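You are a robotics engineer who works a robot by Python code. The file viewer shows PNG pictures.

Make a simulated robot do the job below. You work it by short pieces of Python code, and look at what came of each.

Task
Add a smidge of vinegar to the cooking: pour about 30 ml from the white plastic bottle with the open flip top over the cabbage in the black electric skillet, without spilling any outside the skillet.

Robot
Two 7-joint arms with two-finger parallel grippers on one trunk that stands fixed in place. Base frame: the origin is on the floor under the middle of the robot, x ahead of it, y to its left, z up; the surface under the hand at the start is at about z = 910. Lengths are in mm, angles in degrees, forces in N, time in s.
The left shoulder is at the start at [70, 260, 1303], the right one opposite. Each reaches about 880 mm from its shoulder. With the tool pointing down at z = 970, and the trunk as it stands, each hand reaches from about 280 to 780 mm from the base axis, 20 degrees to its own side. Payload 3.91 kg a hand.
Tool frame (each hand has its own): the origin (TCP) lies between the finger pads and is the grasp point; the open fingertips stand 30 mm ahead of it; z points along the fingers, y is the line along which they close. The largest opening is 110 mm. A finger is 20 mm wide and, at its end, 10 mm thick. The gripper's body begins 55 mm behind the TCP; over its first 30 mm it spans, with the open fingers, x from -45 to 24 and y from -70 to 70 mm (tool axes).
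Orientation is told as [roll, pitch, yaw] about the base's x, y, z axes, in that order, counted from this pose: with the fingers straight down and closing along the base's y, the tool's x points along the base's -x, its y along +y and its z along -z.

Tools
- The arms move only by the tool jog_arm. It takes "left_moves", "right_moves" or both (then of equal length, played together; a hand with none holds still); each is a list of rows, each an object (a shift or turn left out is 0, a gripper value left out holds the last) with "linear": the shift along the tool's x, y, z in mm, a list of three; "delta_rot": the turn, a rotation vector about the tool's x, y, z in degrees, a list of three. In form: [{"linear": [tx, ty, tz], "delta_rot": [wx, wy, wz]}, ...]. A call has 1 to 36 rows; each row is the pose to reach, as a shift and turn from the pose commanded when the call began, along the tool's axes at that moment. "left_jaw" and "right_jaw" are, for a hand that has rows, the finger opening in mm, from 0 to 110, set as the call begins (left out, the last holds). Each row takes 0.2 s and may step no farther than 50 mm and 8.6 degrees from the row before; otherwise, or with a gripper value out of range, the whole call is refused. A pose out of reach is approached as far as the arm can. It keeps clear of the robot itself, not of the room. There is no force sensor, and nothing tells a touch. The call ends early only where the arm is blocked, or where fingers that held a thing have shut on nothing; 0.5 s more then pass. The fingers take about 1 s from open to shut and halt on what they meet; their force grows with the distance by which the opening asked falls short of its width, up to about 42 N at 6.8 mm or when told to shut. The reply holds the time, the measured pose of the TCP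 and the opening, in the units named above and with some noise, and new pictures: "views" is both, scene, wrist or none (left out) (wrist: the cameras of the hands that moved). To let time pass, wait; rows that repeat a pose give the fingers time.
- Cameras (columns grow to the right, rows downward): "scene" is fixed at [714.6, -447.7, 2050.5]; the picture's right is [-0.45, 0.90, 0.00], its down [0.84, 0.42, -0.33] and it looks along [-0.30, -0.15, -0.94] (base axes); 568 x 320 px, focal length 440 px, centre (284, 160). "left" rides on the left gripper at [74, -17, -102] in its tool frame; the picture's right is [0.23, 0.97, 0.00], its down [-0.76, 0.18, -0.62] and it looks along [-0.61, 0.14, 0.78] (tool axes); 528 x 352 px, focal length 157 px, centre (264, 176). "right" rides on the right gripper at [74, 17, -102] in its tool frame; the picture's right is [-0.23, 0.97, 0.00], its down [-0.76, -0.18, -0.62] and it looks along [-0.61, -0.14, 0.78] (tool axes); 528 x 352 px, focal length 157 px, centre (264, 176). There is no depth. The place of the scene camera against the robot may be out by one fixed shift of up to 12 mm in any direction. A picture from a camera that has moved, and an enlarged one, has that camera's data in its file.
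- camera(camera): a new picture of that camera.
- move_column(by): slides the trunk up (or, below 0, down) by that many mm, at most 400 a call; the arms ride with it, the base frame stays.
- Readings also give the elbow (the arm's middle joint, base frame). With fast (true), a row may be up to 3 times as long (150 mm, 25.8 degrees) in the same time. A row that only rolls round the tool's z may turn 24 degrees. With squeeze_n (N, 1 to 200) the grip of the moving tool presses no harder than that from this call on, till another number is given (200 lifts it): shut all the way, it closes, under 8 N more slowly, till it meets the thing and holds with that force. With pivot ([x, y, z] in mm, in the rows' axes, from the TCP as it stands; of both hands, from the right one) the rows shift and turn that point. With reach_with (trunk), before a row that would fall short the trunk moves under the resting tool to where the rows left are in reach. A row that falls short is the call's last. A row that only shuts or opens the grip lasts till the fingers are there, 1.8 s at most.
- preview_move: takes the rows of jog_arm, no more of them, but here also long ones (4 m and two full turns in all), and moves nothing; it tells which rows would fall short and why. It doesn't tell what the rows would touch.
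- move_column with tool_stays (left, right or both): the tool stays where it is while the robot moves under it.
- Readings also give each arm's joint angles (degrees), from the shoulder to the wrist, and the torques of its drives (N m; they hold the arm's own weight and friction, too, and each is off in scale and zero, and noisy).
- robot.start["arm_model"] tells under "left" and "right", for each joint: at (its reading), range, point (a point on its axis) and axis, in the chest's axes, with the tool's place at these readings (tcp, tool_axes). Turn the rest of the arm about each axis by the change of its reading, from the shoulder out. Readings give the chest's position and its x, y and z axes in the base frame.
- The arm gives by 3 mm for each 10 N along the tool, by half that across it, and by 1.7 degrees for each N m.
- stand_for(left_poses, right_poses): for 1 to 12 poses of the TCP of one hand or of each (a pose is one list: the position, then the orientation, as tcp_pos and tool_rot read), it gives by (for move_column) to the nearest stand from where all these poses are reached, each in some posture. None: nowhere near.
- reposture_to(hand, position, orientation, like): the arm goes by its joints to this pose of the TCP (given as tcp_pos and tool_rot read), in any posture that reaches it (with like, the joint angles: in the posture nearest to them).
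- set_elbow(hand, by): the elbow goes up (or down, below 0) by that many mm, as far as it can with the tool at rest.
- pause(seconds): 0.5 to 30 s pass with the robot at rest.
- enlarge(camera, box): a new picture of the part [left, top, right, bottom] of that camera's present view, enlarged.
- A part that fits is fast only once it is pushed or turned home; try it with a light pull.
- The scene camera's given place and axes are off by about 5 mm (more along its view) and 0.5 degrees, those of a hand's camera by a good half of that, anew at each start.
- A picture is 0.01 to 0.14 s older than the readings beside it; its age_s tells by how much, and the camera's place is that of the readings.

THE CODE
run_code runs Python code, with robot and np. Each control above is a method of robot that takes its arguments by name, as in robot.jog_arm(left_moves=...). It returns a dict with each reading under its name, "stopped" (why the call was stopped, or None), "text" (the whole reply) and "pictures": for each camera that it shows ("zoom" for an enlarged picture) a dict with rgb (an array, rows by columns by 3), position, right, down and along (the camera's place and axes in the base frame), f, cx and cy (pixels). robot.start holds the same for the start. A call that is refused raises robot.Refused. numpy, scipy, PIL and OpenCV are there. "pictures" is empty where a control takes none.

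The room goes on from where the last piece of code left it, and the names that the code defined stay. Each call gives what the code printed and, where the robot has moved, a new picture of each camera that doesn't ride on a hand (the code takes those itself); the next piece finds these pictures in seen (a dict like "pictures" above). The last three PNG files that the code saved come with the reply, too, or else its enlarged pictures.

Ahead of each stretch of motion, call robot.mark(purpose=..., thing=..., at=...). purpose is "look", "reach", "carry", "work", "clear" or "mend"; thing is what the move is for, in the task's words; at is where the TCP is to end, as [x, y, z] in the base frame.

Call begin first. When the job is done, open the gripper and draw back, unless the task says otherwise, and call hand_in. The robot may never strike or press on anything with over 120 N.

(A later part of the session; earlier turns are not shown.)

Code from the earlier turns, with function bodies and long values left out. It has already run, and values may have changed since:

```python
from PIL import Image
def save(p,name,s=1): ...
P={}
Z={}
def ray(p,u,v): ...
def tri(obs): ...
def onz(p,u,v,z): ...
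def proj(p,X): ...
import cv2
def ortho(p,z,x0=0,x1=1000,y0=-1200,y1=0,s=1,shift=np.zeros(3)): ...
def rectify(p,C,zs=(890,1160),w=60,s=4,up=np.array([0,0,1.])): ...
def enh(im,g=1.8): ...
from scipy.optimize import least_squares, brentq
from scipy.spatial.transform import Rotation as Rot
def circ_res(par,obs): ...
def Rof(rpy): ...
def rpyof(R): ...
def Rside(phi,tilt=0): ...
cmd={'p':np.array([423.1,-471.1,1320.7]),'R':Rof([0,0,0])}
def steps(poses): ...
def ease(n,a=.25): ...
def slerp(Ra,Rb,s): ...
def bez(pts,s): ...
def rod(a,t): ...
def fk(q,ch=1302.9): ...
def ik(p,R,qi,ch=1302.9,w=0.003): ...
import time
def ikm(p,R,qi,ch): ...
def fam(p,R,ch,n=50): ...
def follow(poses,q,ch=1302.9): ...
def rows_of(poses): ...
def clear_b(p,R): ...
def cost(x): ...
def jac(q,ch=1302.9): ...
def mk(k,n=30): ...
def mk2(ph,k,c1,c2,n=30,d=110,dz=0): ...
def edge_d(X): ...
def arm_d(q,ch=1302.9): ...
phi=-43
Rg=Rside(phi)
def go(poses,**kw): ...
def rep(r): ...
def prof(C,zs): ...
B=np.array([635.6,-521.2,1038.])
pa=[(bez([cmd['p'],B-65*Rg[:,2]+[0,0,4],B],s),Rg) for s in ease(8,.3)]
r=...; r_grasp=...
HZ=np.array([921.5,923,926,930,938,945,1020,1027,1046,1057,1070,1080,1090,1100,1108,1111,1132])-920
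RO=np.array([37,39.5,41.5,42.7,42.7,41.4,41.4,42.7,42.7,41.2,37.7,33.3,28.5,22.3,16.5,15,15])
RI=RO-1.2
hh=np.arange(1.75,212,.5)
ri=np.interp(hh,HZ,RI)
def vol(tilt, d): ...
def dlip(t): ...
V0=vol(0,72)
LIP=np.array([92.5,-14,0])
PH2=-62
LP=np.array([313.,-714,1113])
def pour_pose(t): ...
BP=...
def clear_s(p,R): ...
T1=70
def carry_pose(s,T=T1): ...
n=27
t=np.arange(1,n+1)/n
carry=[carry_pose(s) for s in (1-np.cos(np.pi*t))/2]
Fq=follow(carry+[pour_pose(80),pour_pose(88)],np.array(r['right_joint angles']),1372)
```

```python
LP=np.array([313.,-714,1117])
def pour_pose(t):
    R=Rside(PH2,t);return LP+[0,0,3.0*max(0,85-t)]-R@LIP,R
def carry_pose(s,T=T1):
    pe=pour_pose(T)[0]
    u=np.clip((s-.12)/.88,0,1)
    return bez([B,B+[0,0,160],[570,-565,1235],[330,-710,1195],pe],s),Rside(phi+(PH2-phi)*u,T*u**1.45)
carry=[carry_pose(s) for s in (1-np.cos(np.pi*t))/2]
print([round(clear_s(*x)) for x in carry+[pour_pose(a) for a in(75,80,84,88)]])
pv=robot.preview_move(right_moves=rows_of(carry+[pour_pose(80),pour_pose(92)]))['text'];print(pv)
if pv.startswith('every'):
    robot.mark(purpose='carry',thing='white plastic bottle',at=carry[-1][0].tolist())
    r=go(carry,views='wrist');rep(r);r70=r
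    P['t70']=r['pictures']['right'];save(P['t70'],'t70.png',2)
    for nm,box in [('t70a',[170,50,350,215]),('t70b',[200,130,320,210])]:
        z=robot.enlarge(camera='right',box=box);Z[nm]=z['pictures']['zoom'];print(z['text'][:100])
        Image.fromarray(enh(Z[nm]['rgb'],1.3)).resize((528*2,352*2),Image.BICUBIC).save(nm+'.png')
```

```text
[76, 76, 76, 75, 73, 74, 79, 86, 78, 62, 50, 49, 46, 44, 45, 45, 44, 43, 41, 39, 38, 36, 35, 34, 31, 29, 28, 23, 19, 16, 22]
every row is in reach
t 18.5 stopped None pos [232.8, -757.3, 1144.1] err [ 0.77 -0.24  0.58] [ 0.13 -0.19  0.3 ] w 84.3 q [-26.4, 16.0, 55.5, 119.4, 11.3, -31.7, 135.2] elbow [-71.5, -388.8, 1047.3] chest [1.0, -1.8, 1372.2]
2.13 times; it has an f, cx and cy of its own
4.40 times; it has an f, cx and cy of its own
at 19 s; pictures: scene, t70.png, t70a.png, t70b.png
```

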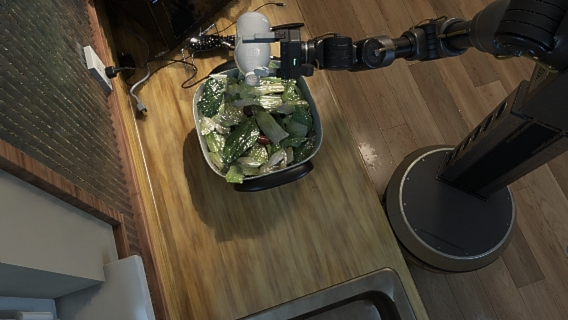

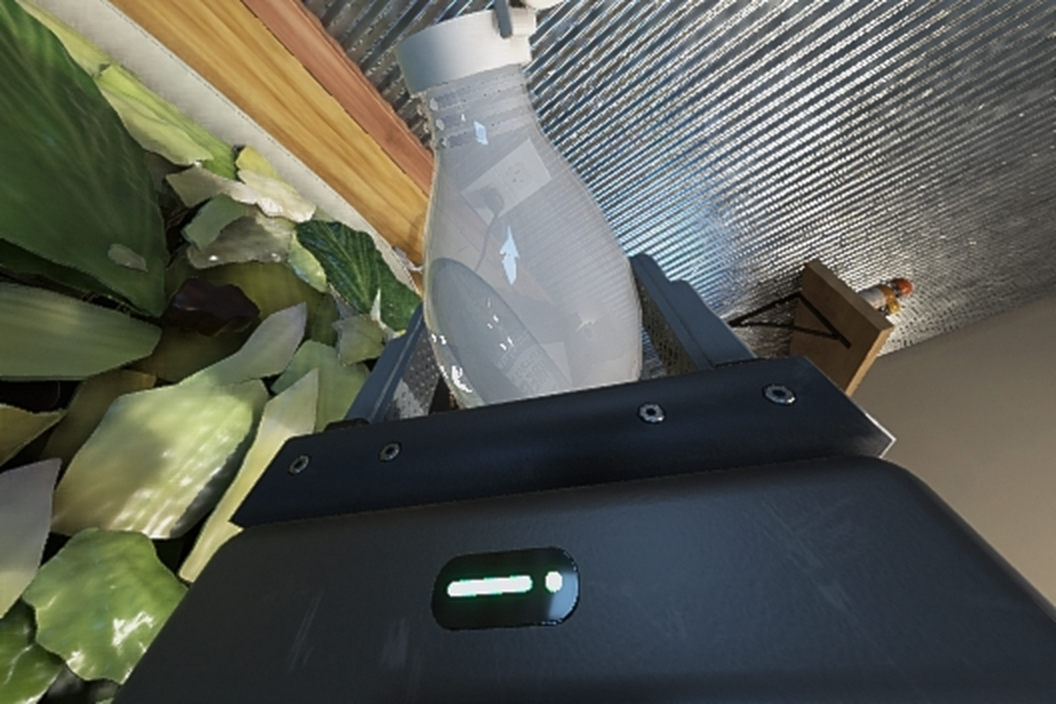

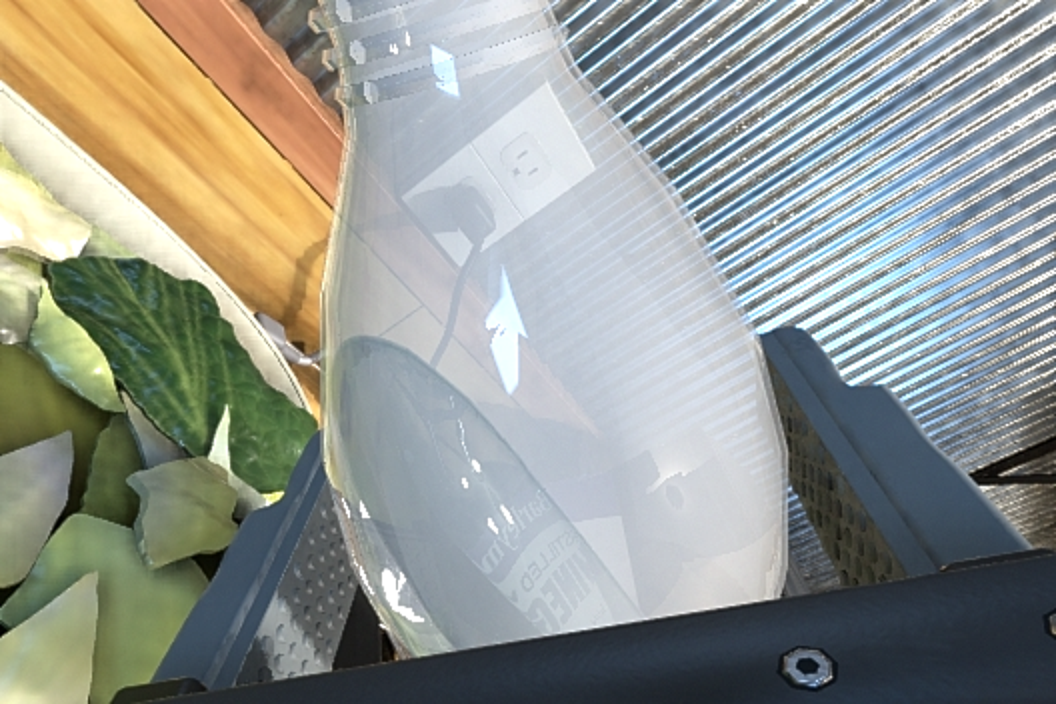

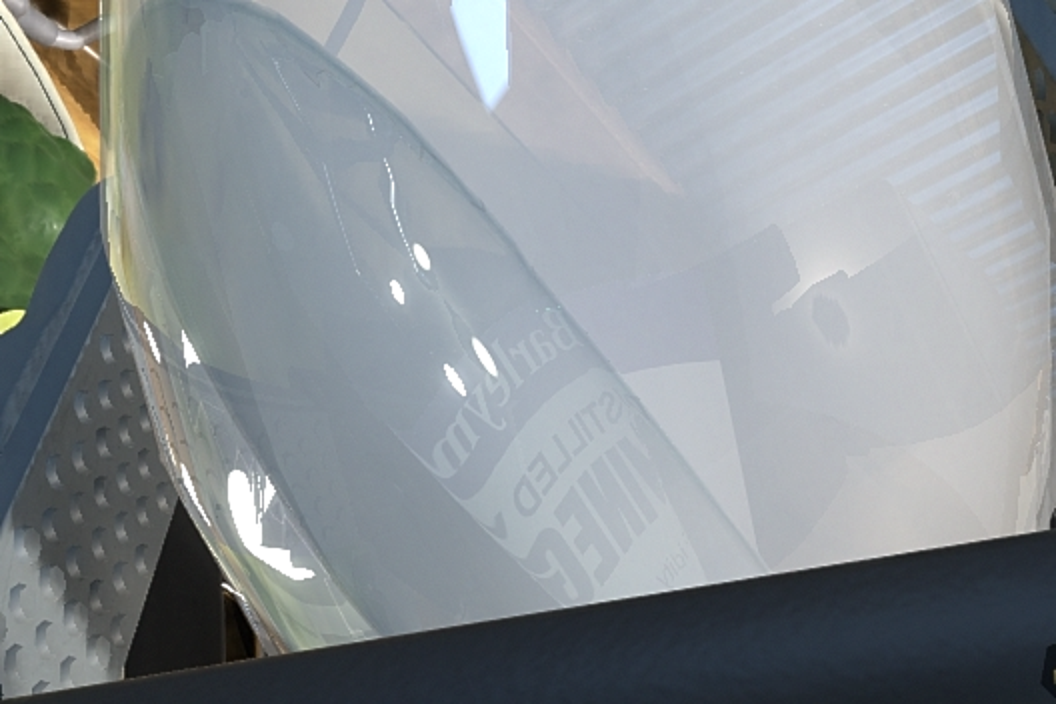

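```python
def tool_cam(p,r):
    R=Rof(r['right_tool_rot']);return {k:R.T@(p[k]-(np.array(r['right_tcp_pos']) if k=='position' else 0)) for k in('position','right','down','along')}
TC=tool_cam(P['t70'],r70);print(TC,tool_cam(P['grasp'],r_grasp))
def tc(p): d=dict(p);d.update(TC);return d
# bottle pose in tool frame from outline
outl=[(Z['t70a'],[(345,120),(336,205),(321,290),(322,400),(327,470),(345,545),(375,615),(400,657),(578,62),(645,150),(700,235),(748,315),(775,390),(789,470),(787,560)],2),(Z['g1'],[(185,285),(230,412),(808,205),(817,270)],2)]
HZ2=np.r_[HZ[:-1],201.9,202,212];RO2=np.r_[RO[:-1],15,16.6,16.6]
def bframe(x): return Rot.from_rotvec([0,x[3],x[4]],degrees=True).as_matrix(),np.array(x[:3])
def resid(x):
    Rb,tb=bframe(x);o_=[]
    for p,pts,s in outl:
        for u,v in pts:
            o,d=ray(tc(p),u/s,v/s);X=(o+np.linspace(60,220,500)[:,None]*d-tb)@Rb
            o_.append((np.hypot(X[:,1],X[:,2])-np.interp(X[:,0]+119.5,HZ2,RO2)).min())
    for u,v in [(230,180),(400,100),(600,48)]:
        o,d=ray(tc(Z['g1']),u/2,v/2);X=(o+np.linspace(60,120,2000)[:,None]*d-tb)@Rb
        rr=np.hypot(X[:,1],X[:,2]);i=rr.argmin();o_.append(np.interp(-16.6,-rr[:i+1],X[:i+1,0])+119.5-212)
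    return np.r_[o_,x[3]*.7,x[4]*.7,x[2]*.1]
f=least_squares(resid,np.zeros(5),diff_step=None);print(f.x,f.fun);XB=f.x;Rb,tb=bframe(XB)
def upb(r): return Rb.T@Rof(r['right_tool_rot']).T@[0,0,1.]
def tilt_of(r): u=upb(r);return np.degrees(np.arctan2(u[1],u[0]))
def line_pts(u,d,hs,side=1):
    rr=np.interp(hs,HZ,RI);z=side*rr*.9
    for _ in range(3):
        y=(d-hs*u[0]-z*u[2])/u[1];z=side*np.sqrt(np.maximum(0,rr**2-y**2))
    ok=np.abs(y)<rr
    return (np.stack([hs-119.5,y,z],1)@Rb.T+tb),ok
from scipy.ndimage import map_coordinates,gaussian_filter1d
def gauge(p,r,h0=50,h1=135,Vs=(270,420),dbg=None):
    u=upb(r);T=tilt_of(r);g=p['rgb'].astype(float);g=g[...,0]
    d0,d1=[brentq(lambda d:vol(T,d)-V,-60,200) for V in Vs]
    ds=np.arange(d0,d1,.05);hs=np.arange(h0,h1,.4)
    M=np.array([map_coordinates(g,(proj(tc(p),line_pts(u,d,hs)[0])-.5).T[::-1],order=1,mode='nearest') for d in ds])
    G=np.clip(gaussian_filter1d(M,5,axis=0,order=1),-.6,.6)
    s=G.mean(1);i=s.argmax()
    parts=[round(vol(T,ds[a.mean(1).argmax()]),1) for a in np.array_split(G,4,axis=1)]
    if dbg:
        m=M[::-1];m=np.clip((m-np.median(m))*6+128,0,255).astype(np.uint8);m=np.dstack([m]*3);m[len(ds)-1-i,::8]=[255,0,0]
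        Image.fromarray(m).resize((m.shape[1]*4,m.shape[0]*2)).save(dbg)
    return round(T,2),round(vol(T,ds[i]),1),round(ds[i]-dlip(T),2),round(s[i],2),parts
print(gauge(Z['t70b'],r70,dbg='d.png'),gauge(Z['t70a'],r70))
def overlay(p,r,V,name):
    T=tilt_of(r);d=brentq(lambda d:vol(T,d)-V,-60,200)
    im=np.array(Image.fromarray(enh(p['rgb'],1.3)).resize((1056,704),Image.BICUBIC))
    for sd in(1,-1):
        X,ok=line_pts(upb(r),d,np.arange(20,212,3.),sd)
        for a in proj(tc(p),X[ok])*2: cv2.circle(im,(int(a[0]),int(a[1])),1,(255,0,0),-1)
    Image.fromarray(im).save(name)
overlay(Z['t70a'],r70,gauge(Z['t70b'],r70)[1],'ov.png')
```

```text
{'position': array([  74.71,   20.09, -103.65]), 'right': array([-0.23,  0.97,  0.  ]), 'down': array([-0.76, -0.18, -0.62]), 'along': array([-0.61, -0.14,  0.78])} {'position': array([  73.52,   16.94, -102.99]), 'right': array([-0.23,  0.97, -0.  ]), 'down': array([-0.76, -0.18, -0.62]), 'along': array([-0.61, -0.14,  0.78])}
[-1.31  6.    7.19 -0.42  0.16] [ 0.51 -0.68 -0.29 -0.88 -0.44 -0.19  0.36  0.24  0.63 -0.35 -0.87 -0.47 -0.28  0.14  0.03 -0.05 -0.05 -0.1  -0.19  0.44  0.51  0.45 -0.29  0.12
  0.72]
(np.float64(69.54), np.float64(359.0), np.float64(-36.6), np.float64(0.59), [np.float64(353.7), np.float64(356.7), np.float64(359.6), np.float64(360.2)]) (np.float64(69.54), np.float64(359.0), np.float64(-36.6), np.float64(0.59), [np.float64(356.1), np.float64(356.1), np.float64(358.4), np.float64(359.6)])
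at 19 s; pictures: d.png, ov.png
```

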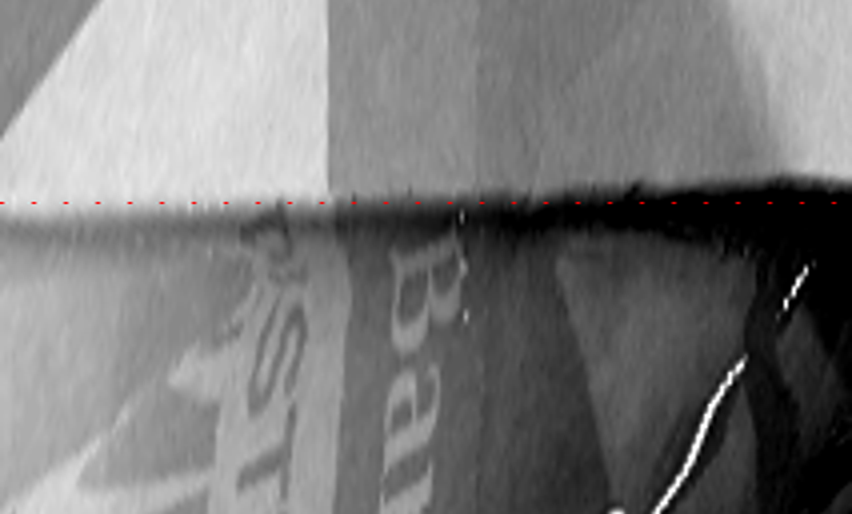

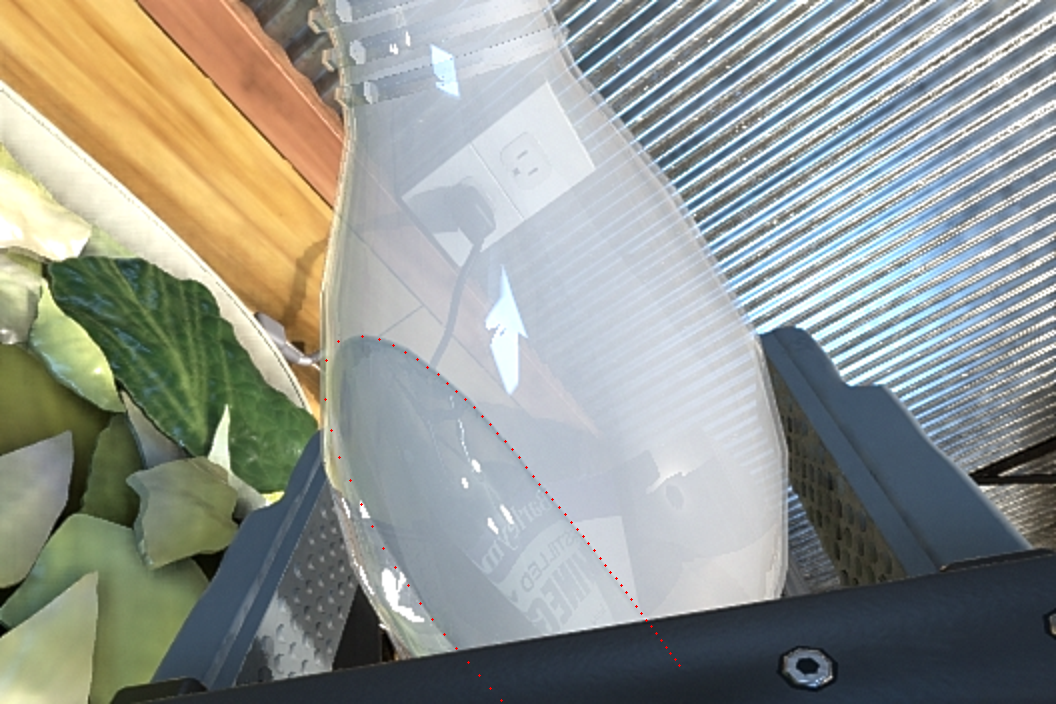

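```python
Tc=70.
def tilt_to(T,n,**kw):
    global Tc
    s=(1-np.cos(np.pi*np.arange(1,n+1)/n))/2
    r=go([pour_pose(Tc+(T-Tc)*a) for a in s],**kw);Tc=T;return r
GB=[200,130,320,210]
def zoom(box): return robot.enlarge(camera='right',box=box)['pictures']['zoom']
def sv(p,nm,g=1.3): Image.fromarray(enh(p['rgb'],g)).resize((p['rgb'].shape[1]*2,p['rgb'].shape[0]*2),Image.BICUBIC).save(nm)
robot.mark(purpose='work',thing='pour vinegar from the white plastic bottle over the cabbage',at=pour_pose(87.5)[0].tolist())
r=tilt_to(82,10);rep(r);r82=r
for i in range(3):
    t0=time.time();Z['t82']=zoom(GB);t1=time.time();print(gauge(Z['t82'],r),t1-t0,time.time()-t1)
gauge(Z['t82'],r,dbg='d.png')
Z['t82a']=zoom([60,0,370,207]);overlay(Z['t82a'],r,359,'ov.png')
```

```text
t 20.8 stopped None pos [230.7, -757.5, 1128.4] err [0.3  0.42 1.41] [ 0.27 -0.2   0.  ] w 84.6 q [-27.2, 15.5, 53.7, 117.3, 13.2, -28.7, 123.0] elbow [-75.3, -386.6, 1047.3] chest [1.0, -1.9, 1372.2]
(np.float64(81.84), np.float64(348.0), np.float64(-9.57), np.float64(0.3), [np.float64(350.7), np.float64(346.0), np.float64(325.4), np.float64(345.3)]) 3.1828324794769287 0.014482259750366211
(np.float64(81.84), np.float64(346.0), np.float64(-9.72), np.float64(0.38), [np.float64(347.3), np.float64(345.3), np.float64(317.6), np.float64(344.7)]) 3.1544723510742188 0.013398885726928711
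(np.float64(81.84), np.float64(347.3), np.float64(-9.62), np.float64(0.27), [np.float64(348.0), np.float64(346.7), np.float64(328.1), np.float64(344.0)]) 3.5871059894561768 0.012433528900146484
at 21 s; pictures: scene, d.png, ov.png
```

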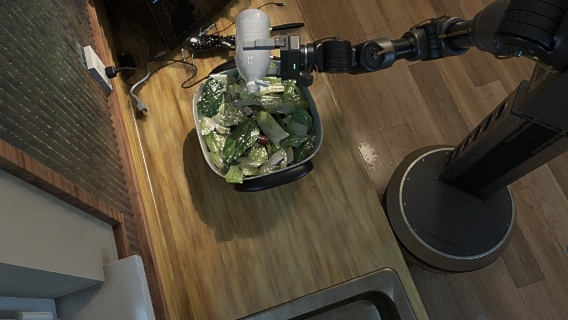

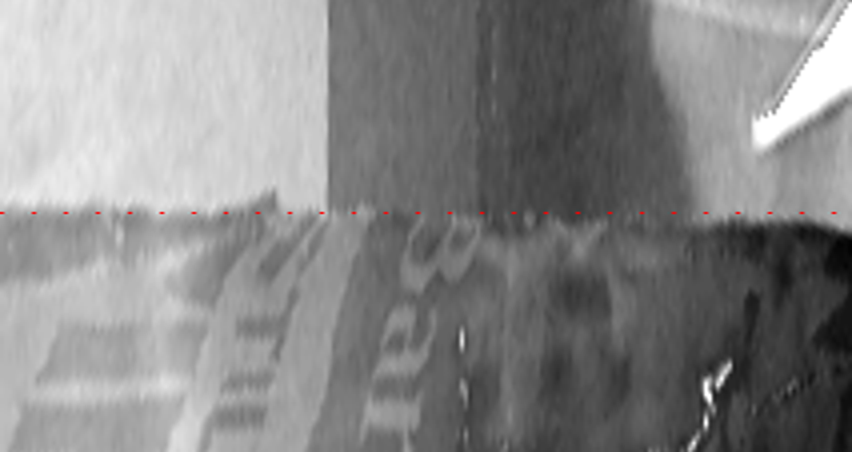

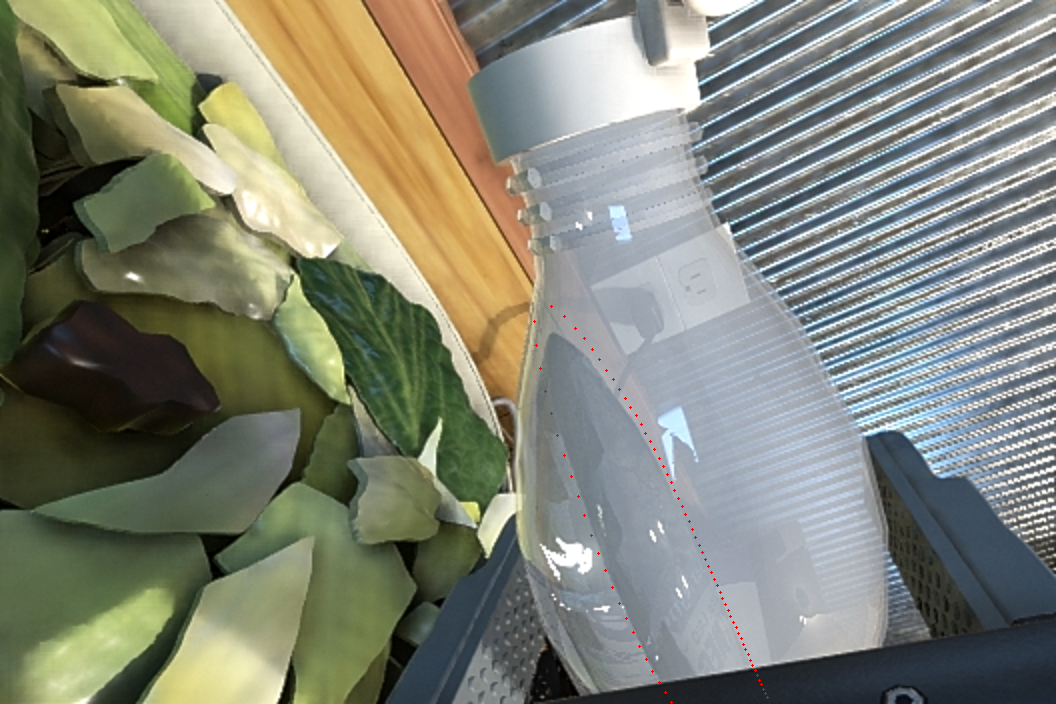

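```python
def gauge2(p,r,dbg=None,Vs=(270,385)):
    u=upb(r);T=tilt_of(r);g=p['rgb'][...,0].astype(float)
    d0,d1=[brentq(lambda d:vol(T,d)-V,-60,200) for V in Vs]
    ds=np.arange(d0,d1,.05);hs=np.arange(45,150,.4)
    M=np.array([map_coordinates(g,(proj(tc(p),line_pts(u,d,hs)[0])-.5).T[::-1],order=1,mode='nearest') for d in ds])
    G=np.clip(gaussian_filter1d(M,4,axis=0,order=1),-.6,.6)
    w=((hs<80)|(hs>120))*1.+.15;best=(-9,)
    for sl in np.arange(-.03,.0301,.002):
        idx=np.clip(np.arange(len(ds))[:,None]+np.round(sl*(hs-84)/.05).astype(int),0,len(ds)-1)
        s=(np.take_along_axis(G,idx,0)*w).sum(1)/w.sum();i=s.argmax()
        if s[i]>best[0]: best=(s[i],i,sl,idx[i])
    s,i,sl,ix=best
    if dbg:
        m=np.clip((M-np.median(M))*5+128,0,255).astype(np.uint8);m=np.dstack([m]*3);m[ix[::8],np.arange(len(hs))[::8]]=[255,0,0]
        Image.fromarray(m[::-1]).resize((m.shape[1]*4,m.shape[0]*2)).save(dbg)
    return [round(float(a),2) for a in(T,vol(T,ds[i]),ds[i]-dlip(T),np.degrees(sl),s)]
print(gauge2(Z['t82'],r82,'d.png'),gauge2(Z['t82a'],r82),gauge2(Z['t70b'],r70))
WB=[110,0,380,205]
Z['t82w']=zoom(WB);print(gauge2(Z['t82w'],r82))
Z['t82t']=zoom([180,70,270,130]);overlay(Z['t82t'],r82,346,'ov.png')
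```

```text
[81.84, 348.01, -9.57, -0.23, 0.46] [81.84, 347.34, -9.62, -0.23, 0.46] [69.54, 357.84, -36.7, 0.34, 0.6]
[81.84, 346.67, -9.67, -0.23, 0.48]
at 21 s; pictures: d.png, ov.png
```

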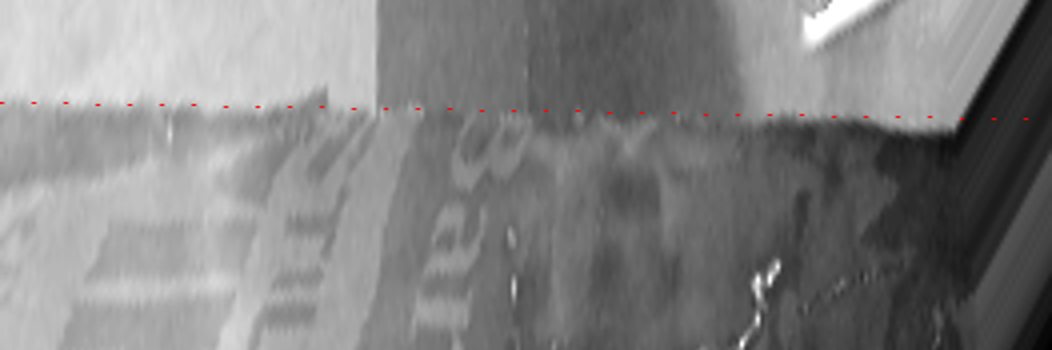

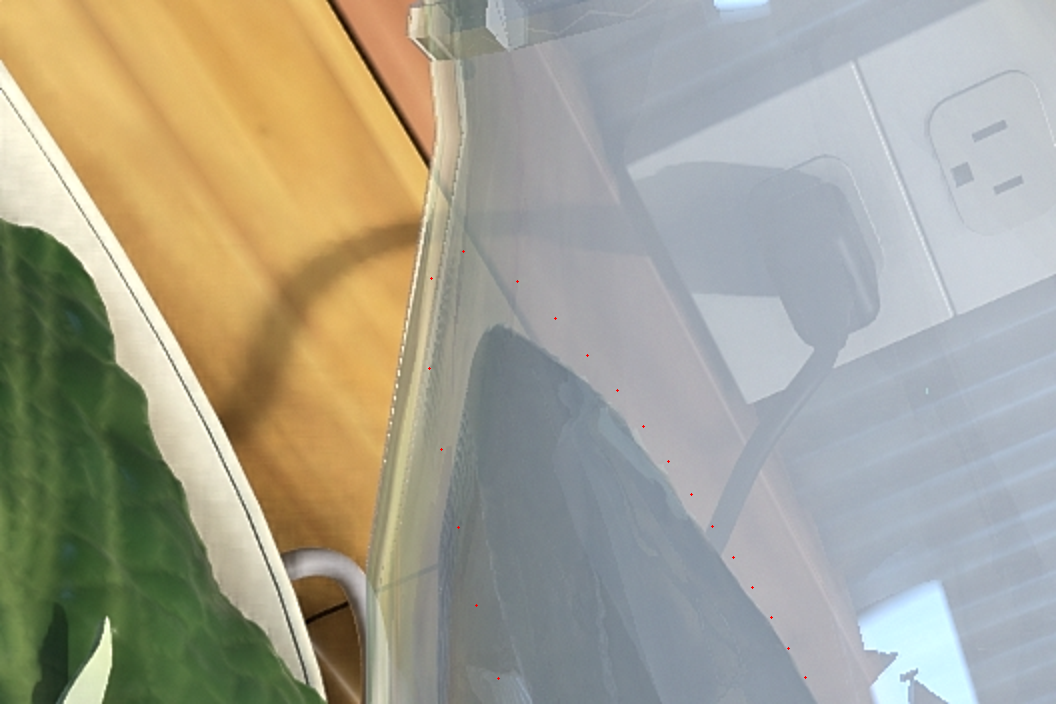

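```python
VREF=347.3;LOG=[]
r=tilt_to(86.6,8);rep(r)
z=zoom(WB);g=gauge2(z,r,'d.png');LOG.append((r['clock'],Tc,g,z,r));print(g)
if VREF-g[1]>24: r=tilt_to(82,3);rep(r)
sv(z,'w.png')
```

```text
t 23.4 stopped None pos [230.1, -757.6, 1125.5] err [-0.64  0.14  0.01] [-0.11 -0.1  -0.  ] w 84.6 q [-27.4, 15.5, 53.2, 117.0, 13.9, -28.0, 118.3] elbow [-78.3, -382.3, 1045.9] chest [1.0, -1.8, 1372.2]
[86.43, 348.44, 0.55, -0.34, 0.3]
at 24 s; pictures: scene, d.png, w.png
```

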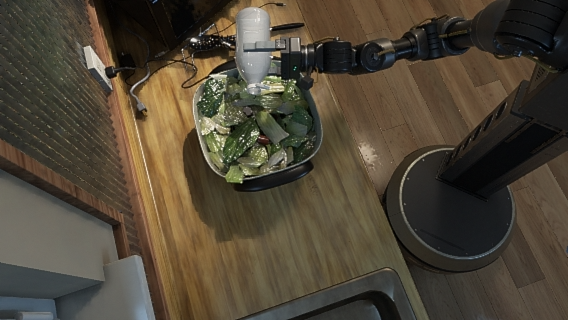

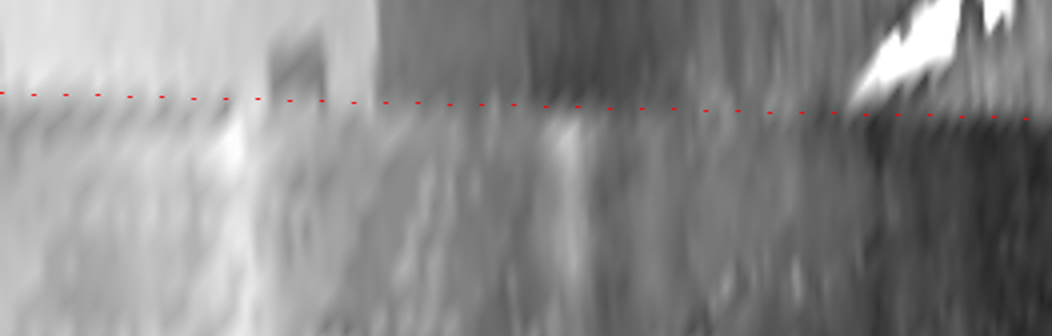

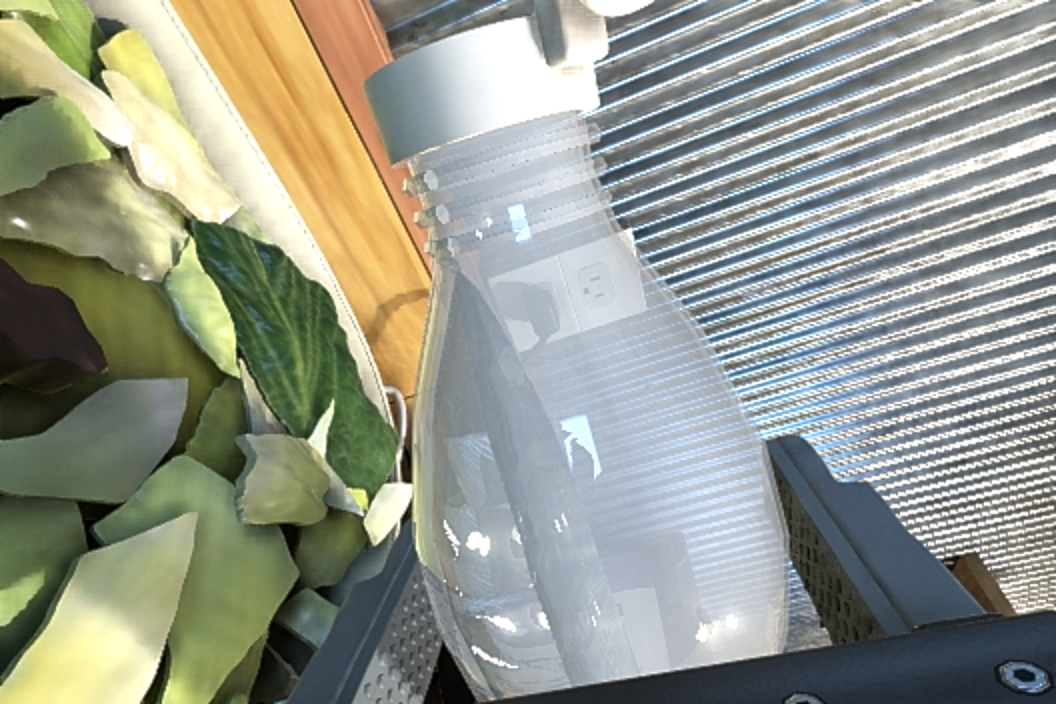

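```python
GB2=[200,108,344,204]
z=zoom(GB2);Z['t866']=z;r866=r;print(gauge2(z,r))
r=tilt_to(87.9,4);rep(r)
z=zoom(GB2);g=gauge2(z,r,'d.png');LOG.append((r['clock'],Tc,g,z,r));print(g)
zw=zoom(WB)
if VREF-g[1]>24: r=tilt_to(82,3);rep(r)
sv(zw,'w.png');print(gauge2(zw,r))
```

```text
[86.43, 347.03, 0.45, -0.34, 0.41]
t 24.9 stopped None pos [231.6, -757.7, 1128.1] err [ 0.67 -0.06  0.5 ] [-0.2 -0.1 -0. ] w 84.6 q [-27.3, 15.7, 53.0, 117.1, 14.2, -28.1, 116.8] elbow [-77.3, -388.9, 1045.5] chest [1.0, -1.7, 1372.2]
[87.73, 349.23, 3.36, 0.0, 0.44]
[87.73, 354.24, 3.71, -0.46, 0.28]
at 25 s; pictures: scene, d.png, w.png
```

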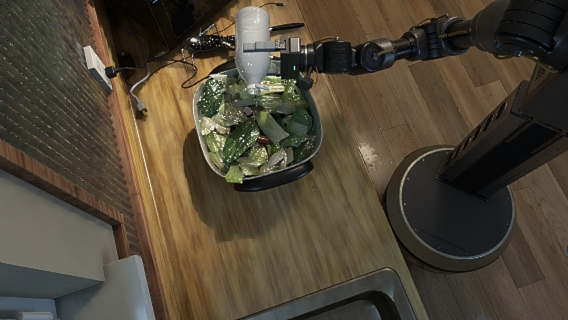

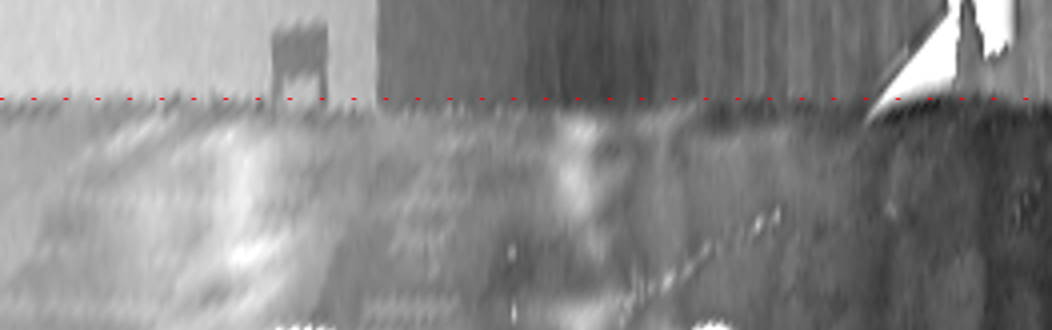

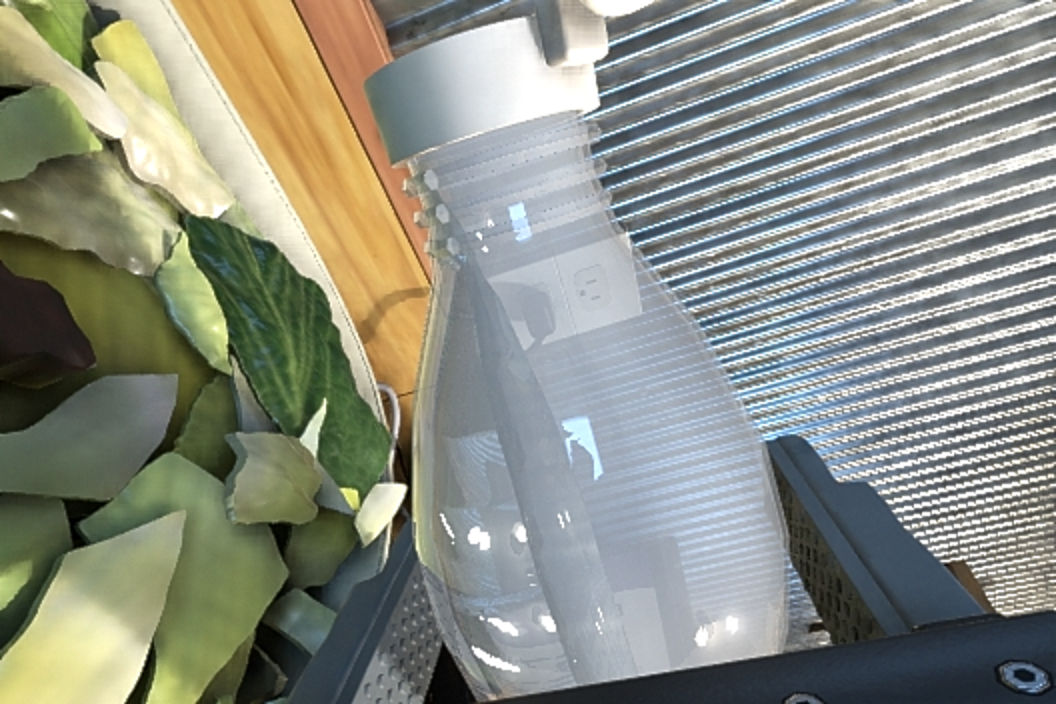

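```python
VREF=348.5
r=tilt_to(88.7,3);rep(r)
z=zoom(GB2);g=gauge2(z,r,'d.png');LOG.append((r['clock'],Tc,g,z,r));print(g)
zw=zoom([20,0,290,180])
if VREF-g[1]>24: r=tilt_to(82,3);rep(r)
sv(zw,'w.png')
```

```text
t 26.3 stopped None pos [230.7, -757.5, 1130.4] err [-0.37  0.06  1.5 ] [ 0.1 -0.1  0. ] w 84.6 q [-27.6, 15.9, 53.2, 117.4, 14.1, -28.8, 116.3] elbow [-78.3, -385.2, 1047.1] chest [1.0, -1.8, 1372.2]
[88.54, 353.1, 5.31, -0.69, 0.34]
at 27 s; pictures: scene, d.png, w.png
```

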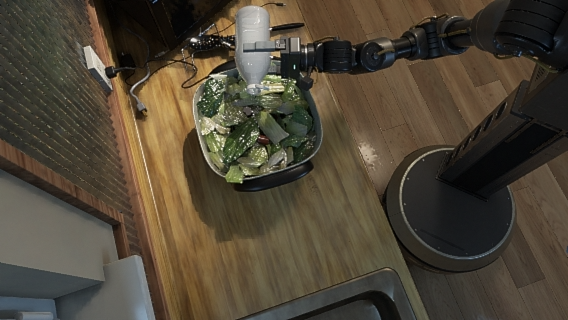

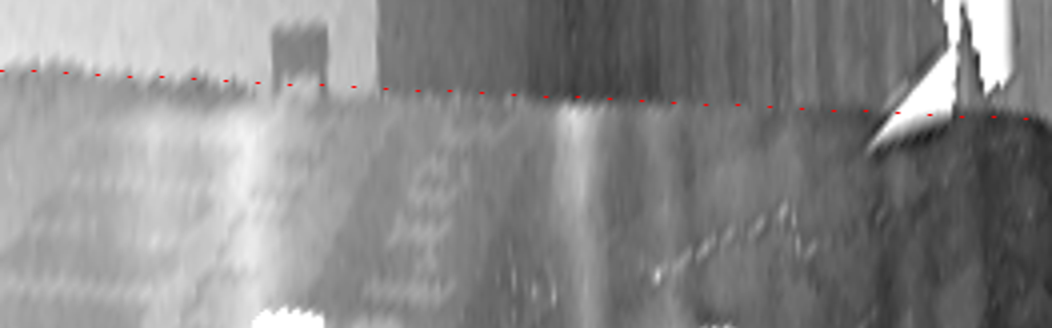

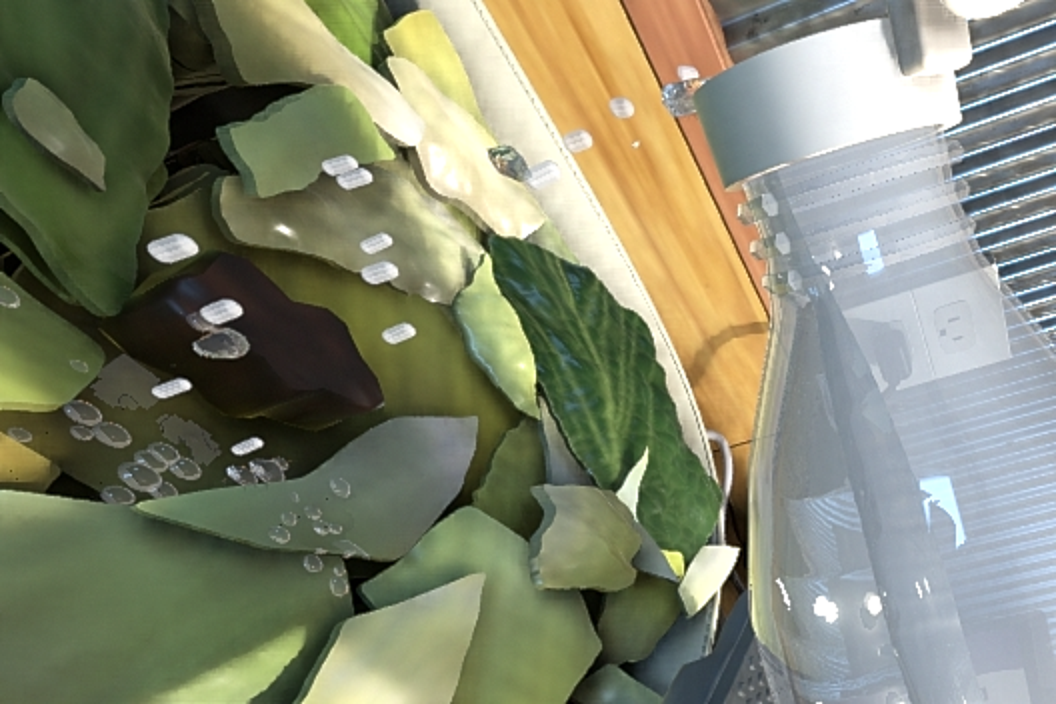

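```python
VREF=349.5
r=tilt_to(89.3,3)
H=[];done=False
for i in range(8):
    z=zoom(GB2);g=gauge2(z,r);LOG.append((r['clock'],Tc,g,z,r));H.append((r['clock'],VREF-g[1]))
    a=np.array(H[-4:])
    if len(a)>=3:
        k=np.polyfit(a[:,0]-a[-1,0],a[:,1],1);rate,est=max(k[0],0),k[1]
    else: rate,est=3,a[-1,1]
    print(r['clock'],g,round(est,1),round(rate,1))
    if est+rate*.9>=29:
        r=tilt_to(82,4);rep(r);done=True;break
    if i==1: zw=zoom([20,0,290,180])
    if i<7: r=robot.pause(seconds=.5)
print(done);sv(zw,'w.png');gauge2(z,LOG[-1][4],'d.png')
```

```text
30.0 [89.24, 337.98, 5.72, -0.23, 0.42] 11.5 3
30.9 [89.24, 335.83, 5.57, -0.11, 0.41] 13.7 3
31.9 [89.24, 332.25, 5.32, -0.69, 0.41] 17.1 3.0
32.7 [89.24, 327.25, 4.97, -0.46, 0.45] 21.3 3.9
33.5 [89.24, 323.69, 4.72, -0.34, 0.43] 25.7 4.8
t 35.0 stopped None pos [230.4, -758.2, 1127.0] err [-0.   -0.28  0.01] [ 0.19 -0.1   0.  ] w 84.6 q [-26.9, 15.5, 54.0, 117.2, 12.8, -28.5, 122.9] elbow [-76.5, -385.7, 1045.6] chest [1.1, -1.7, 1372.2]
True
at 35 s; pictures: scene, w.png, d.png
```

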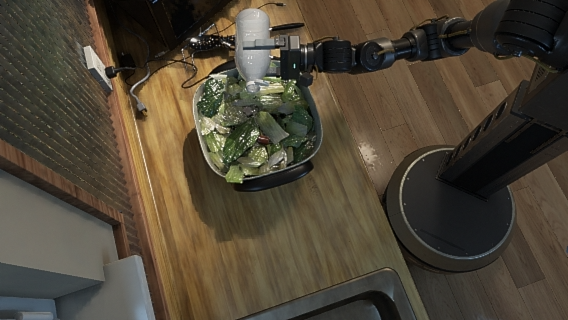

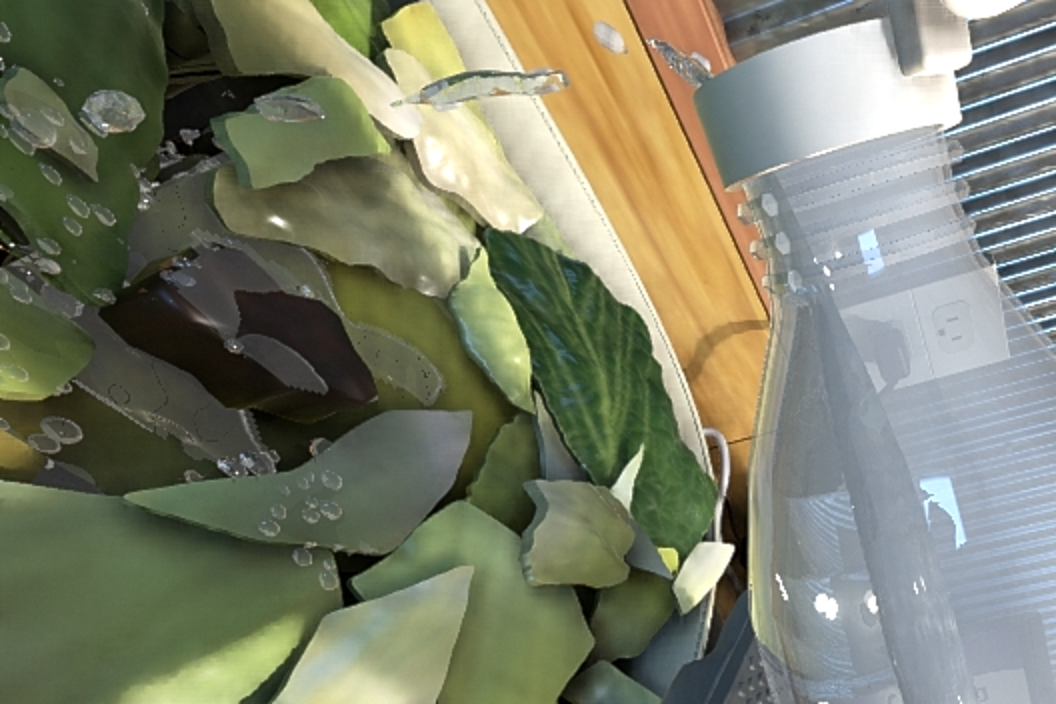

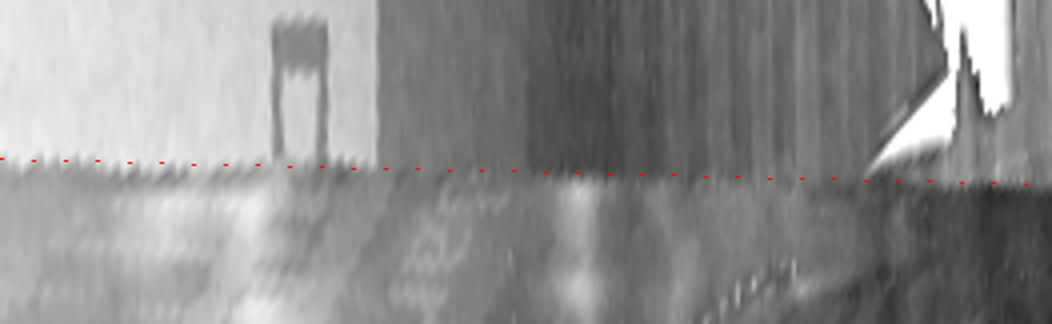

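```python
for i in range(4):
    z=zoom(GB if i%2 else GB2);print(gauge2(z,r,'d.png'),gauge(z,r)[1])
zw=zoom([20,0,290,180]);sv(zw,'w.png')
```

```text
[81.84, 313.63, -12.17, 0.11, 0.57] 314.3
[81.84, 313.63, -12.17, 0.23, 0.52] 314.3
[81.84, 313.63, -12.17, 0.0, 0.57] 314.3
[81.84, 313.63, -12.17, 0.23, 0.51] 313.6
at 39 s; pictures: d.png, w.png
```

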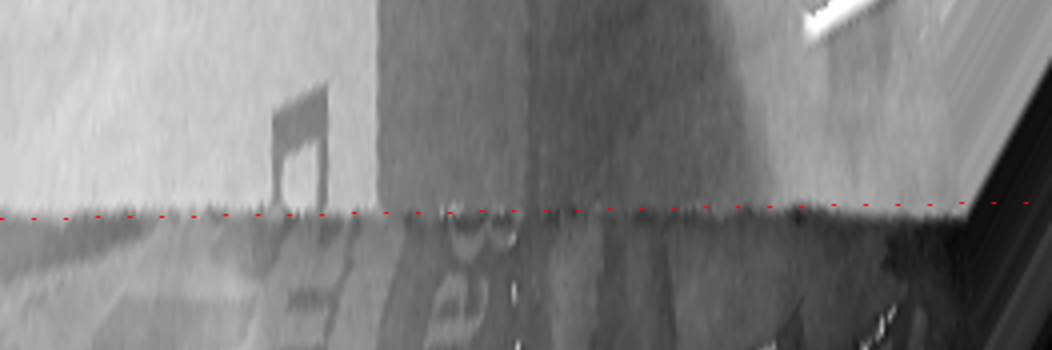

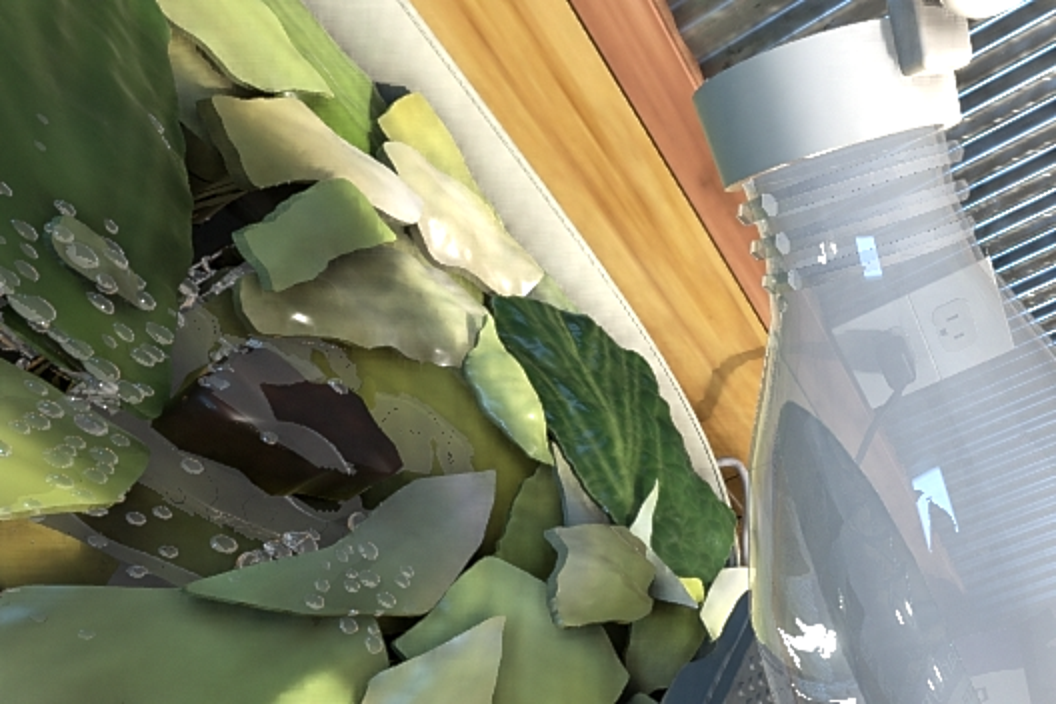

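```python
p82=cmd['p'].copy()
def back_pose(s):
    u=np.clip((s-.12)/.88,0,1)
    return bez([B,B+[0,0,160],[570,-565,1235],[270,-740,1215],p82],s),Rside(phi+(PH2-phi)*u,82*u**1.45)
n=28;t=np.arange(1,n+1)/n
back=[back_pose(1-s) for s in (1-np.cos(np.pi*t))/2]
print(steps(back),[round(clear_s(*x)) for x in back])
pv=robot.preview_move(right_moves=rows_of(back))['text'];print(pv)
Fq=follow(back,np.array(r['right_joint angles']),1372);print(Fq[-1].round(0),min(arm_d(q[:7],1372) for q in Fq))
if pv.startswith('every'):
    robot.mark(purpose='carry',thing='white plastic bottle',at=B.tolist())
    r=go(back,views='wrist');rep(r);r_back=r
    save(r['pictures']['right'],'back.png',2)
    Z['g2b']=zoom([228,145,318,205]);sv(Z['g2b'],'g2b.png',1.8)
    Z['l2b']=robot.enlarge(camera='left',box=[55,85,155,151])['pictures']['zoom'];sv(Z['l2b'],'l2b.png',1.7)
```

```text
(np.float64(39.84735388970898), np.float64(5.868434718318389)) [18, 21, 25, 30, 37, 45, 49, 51, 53, 54, 54, 53, 51, 47, 47, 49, 49, 63, 80, 83, 77, 74, 74, 75, 76, 76, 76, 76]
every row is in reach
[ 21.  -6.  29.  83.  16.  -4. 163.   0.] 110.81963938309195
t 45.1 stopped None pos [635.2, -520.6, 1040.1] err [-0.4  0.6  2.1] [-0.4   0.07 -0.08] w 84.5 q [20.9, -6.2, 28.8, 82.9, 17.0, -3.8, 162.9] elbow [230.8, -233.5, 1030.1] chest [0.5, -0.2, 1372.3]
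at 46 s; pictures: scene, back.png, g2b.png, l2b.png
```

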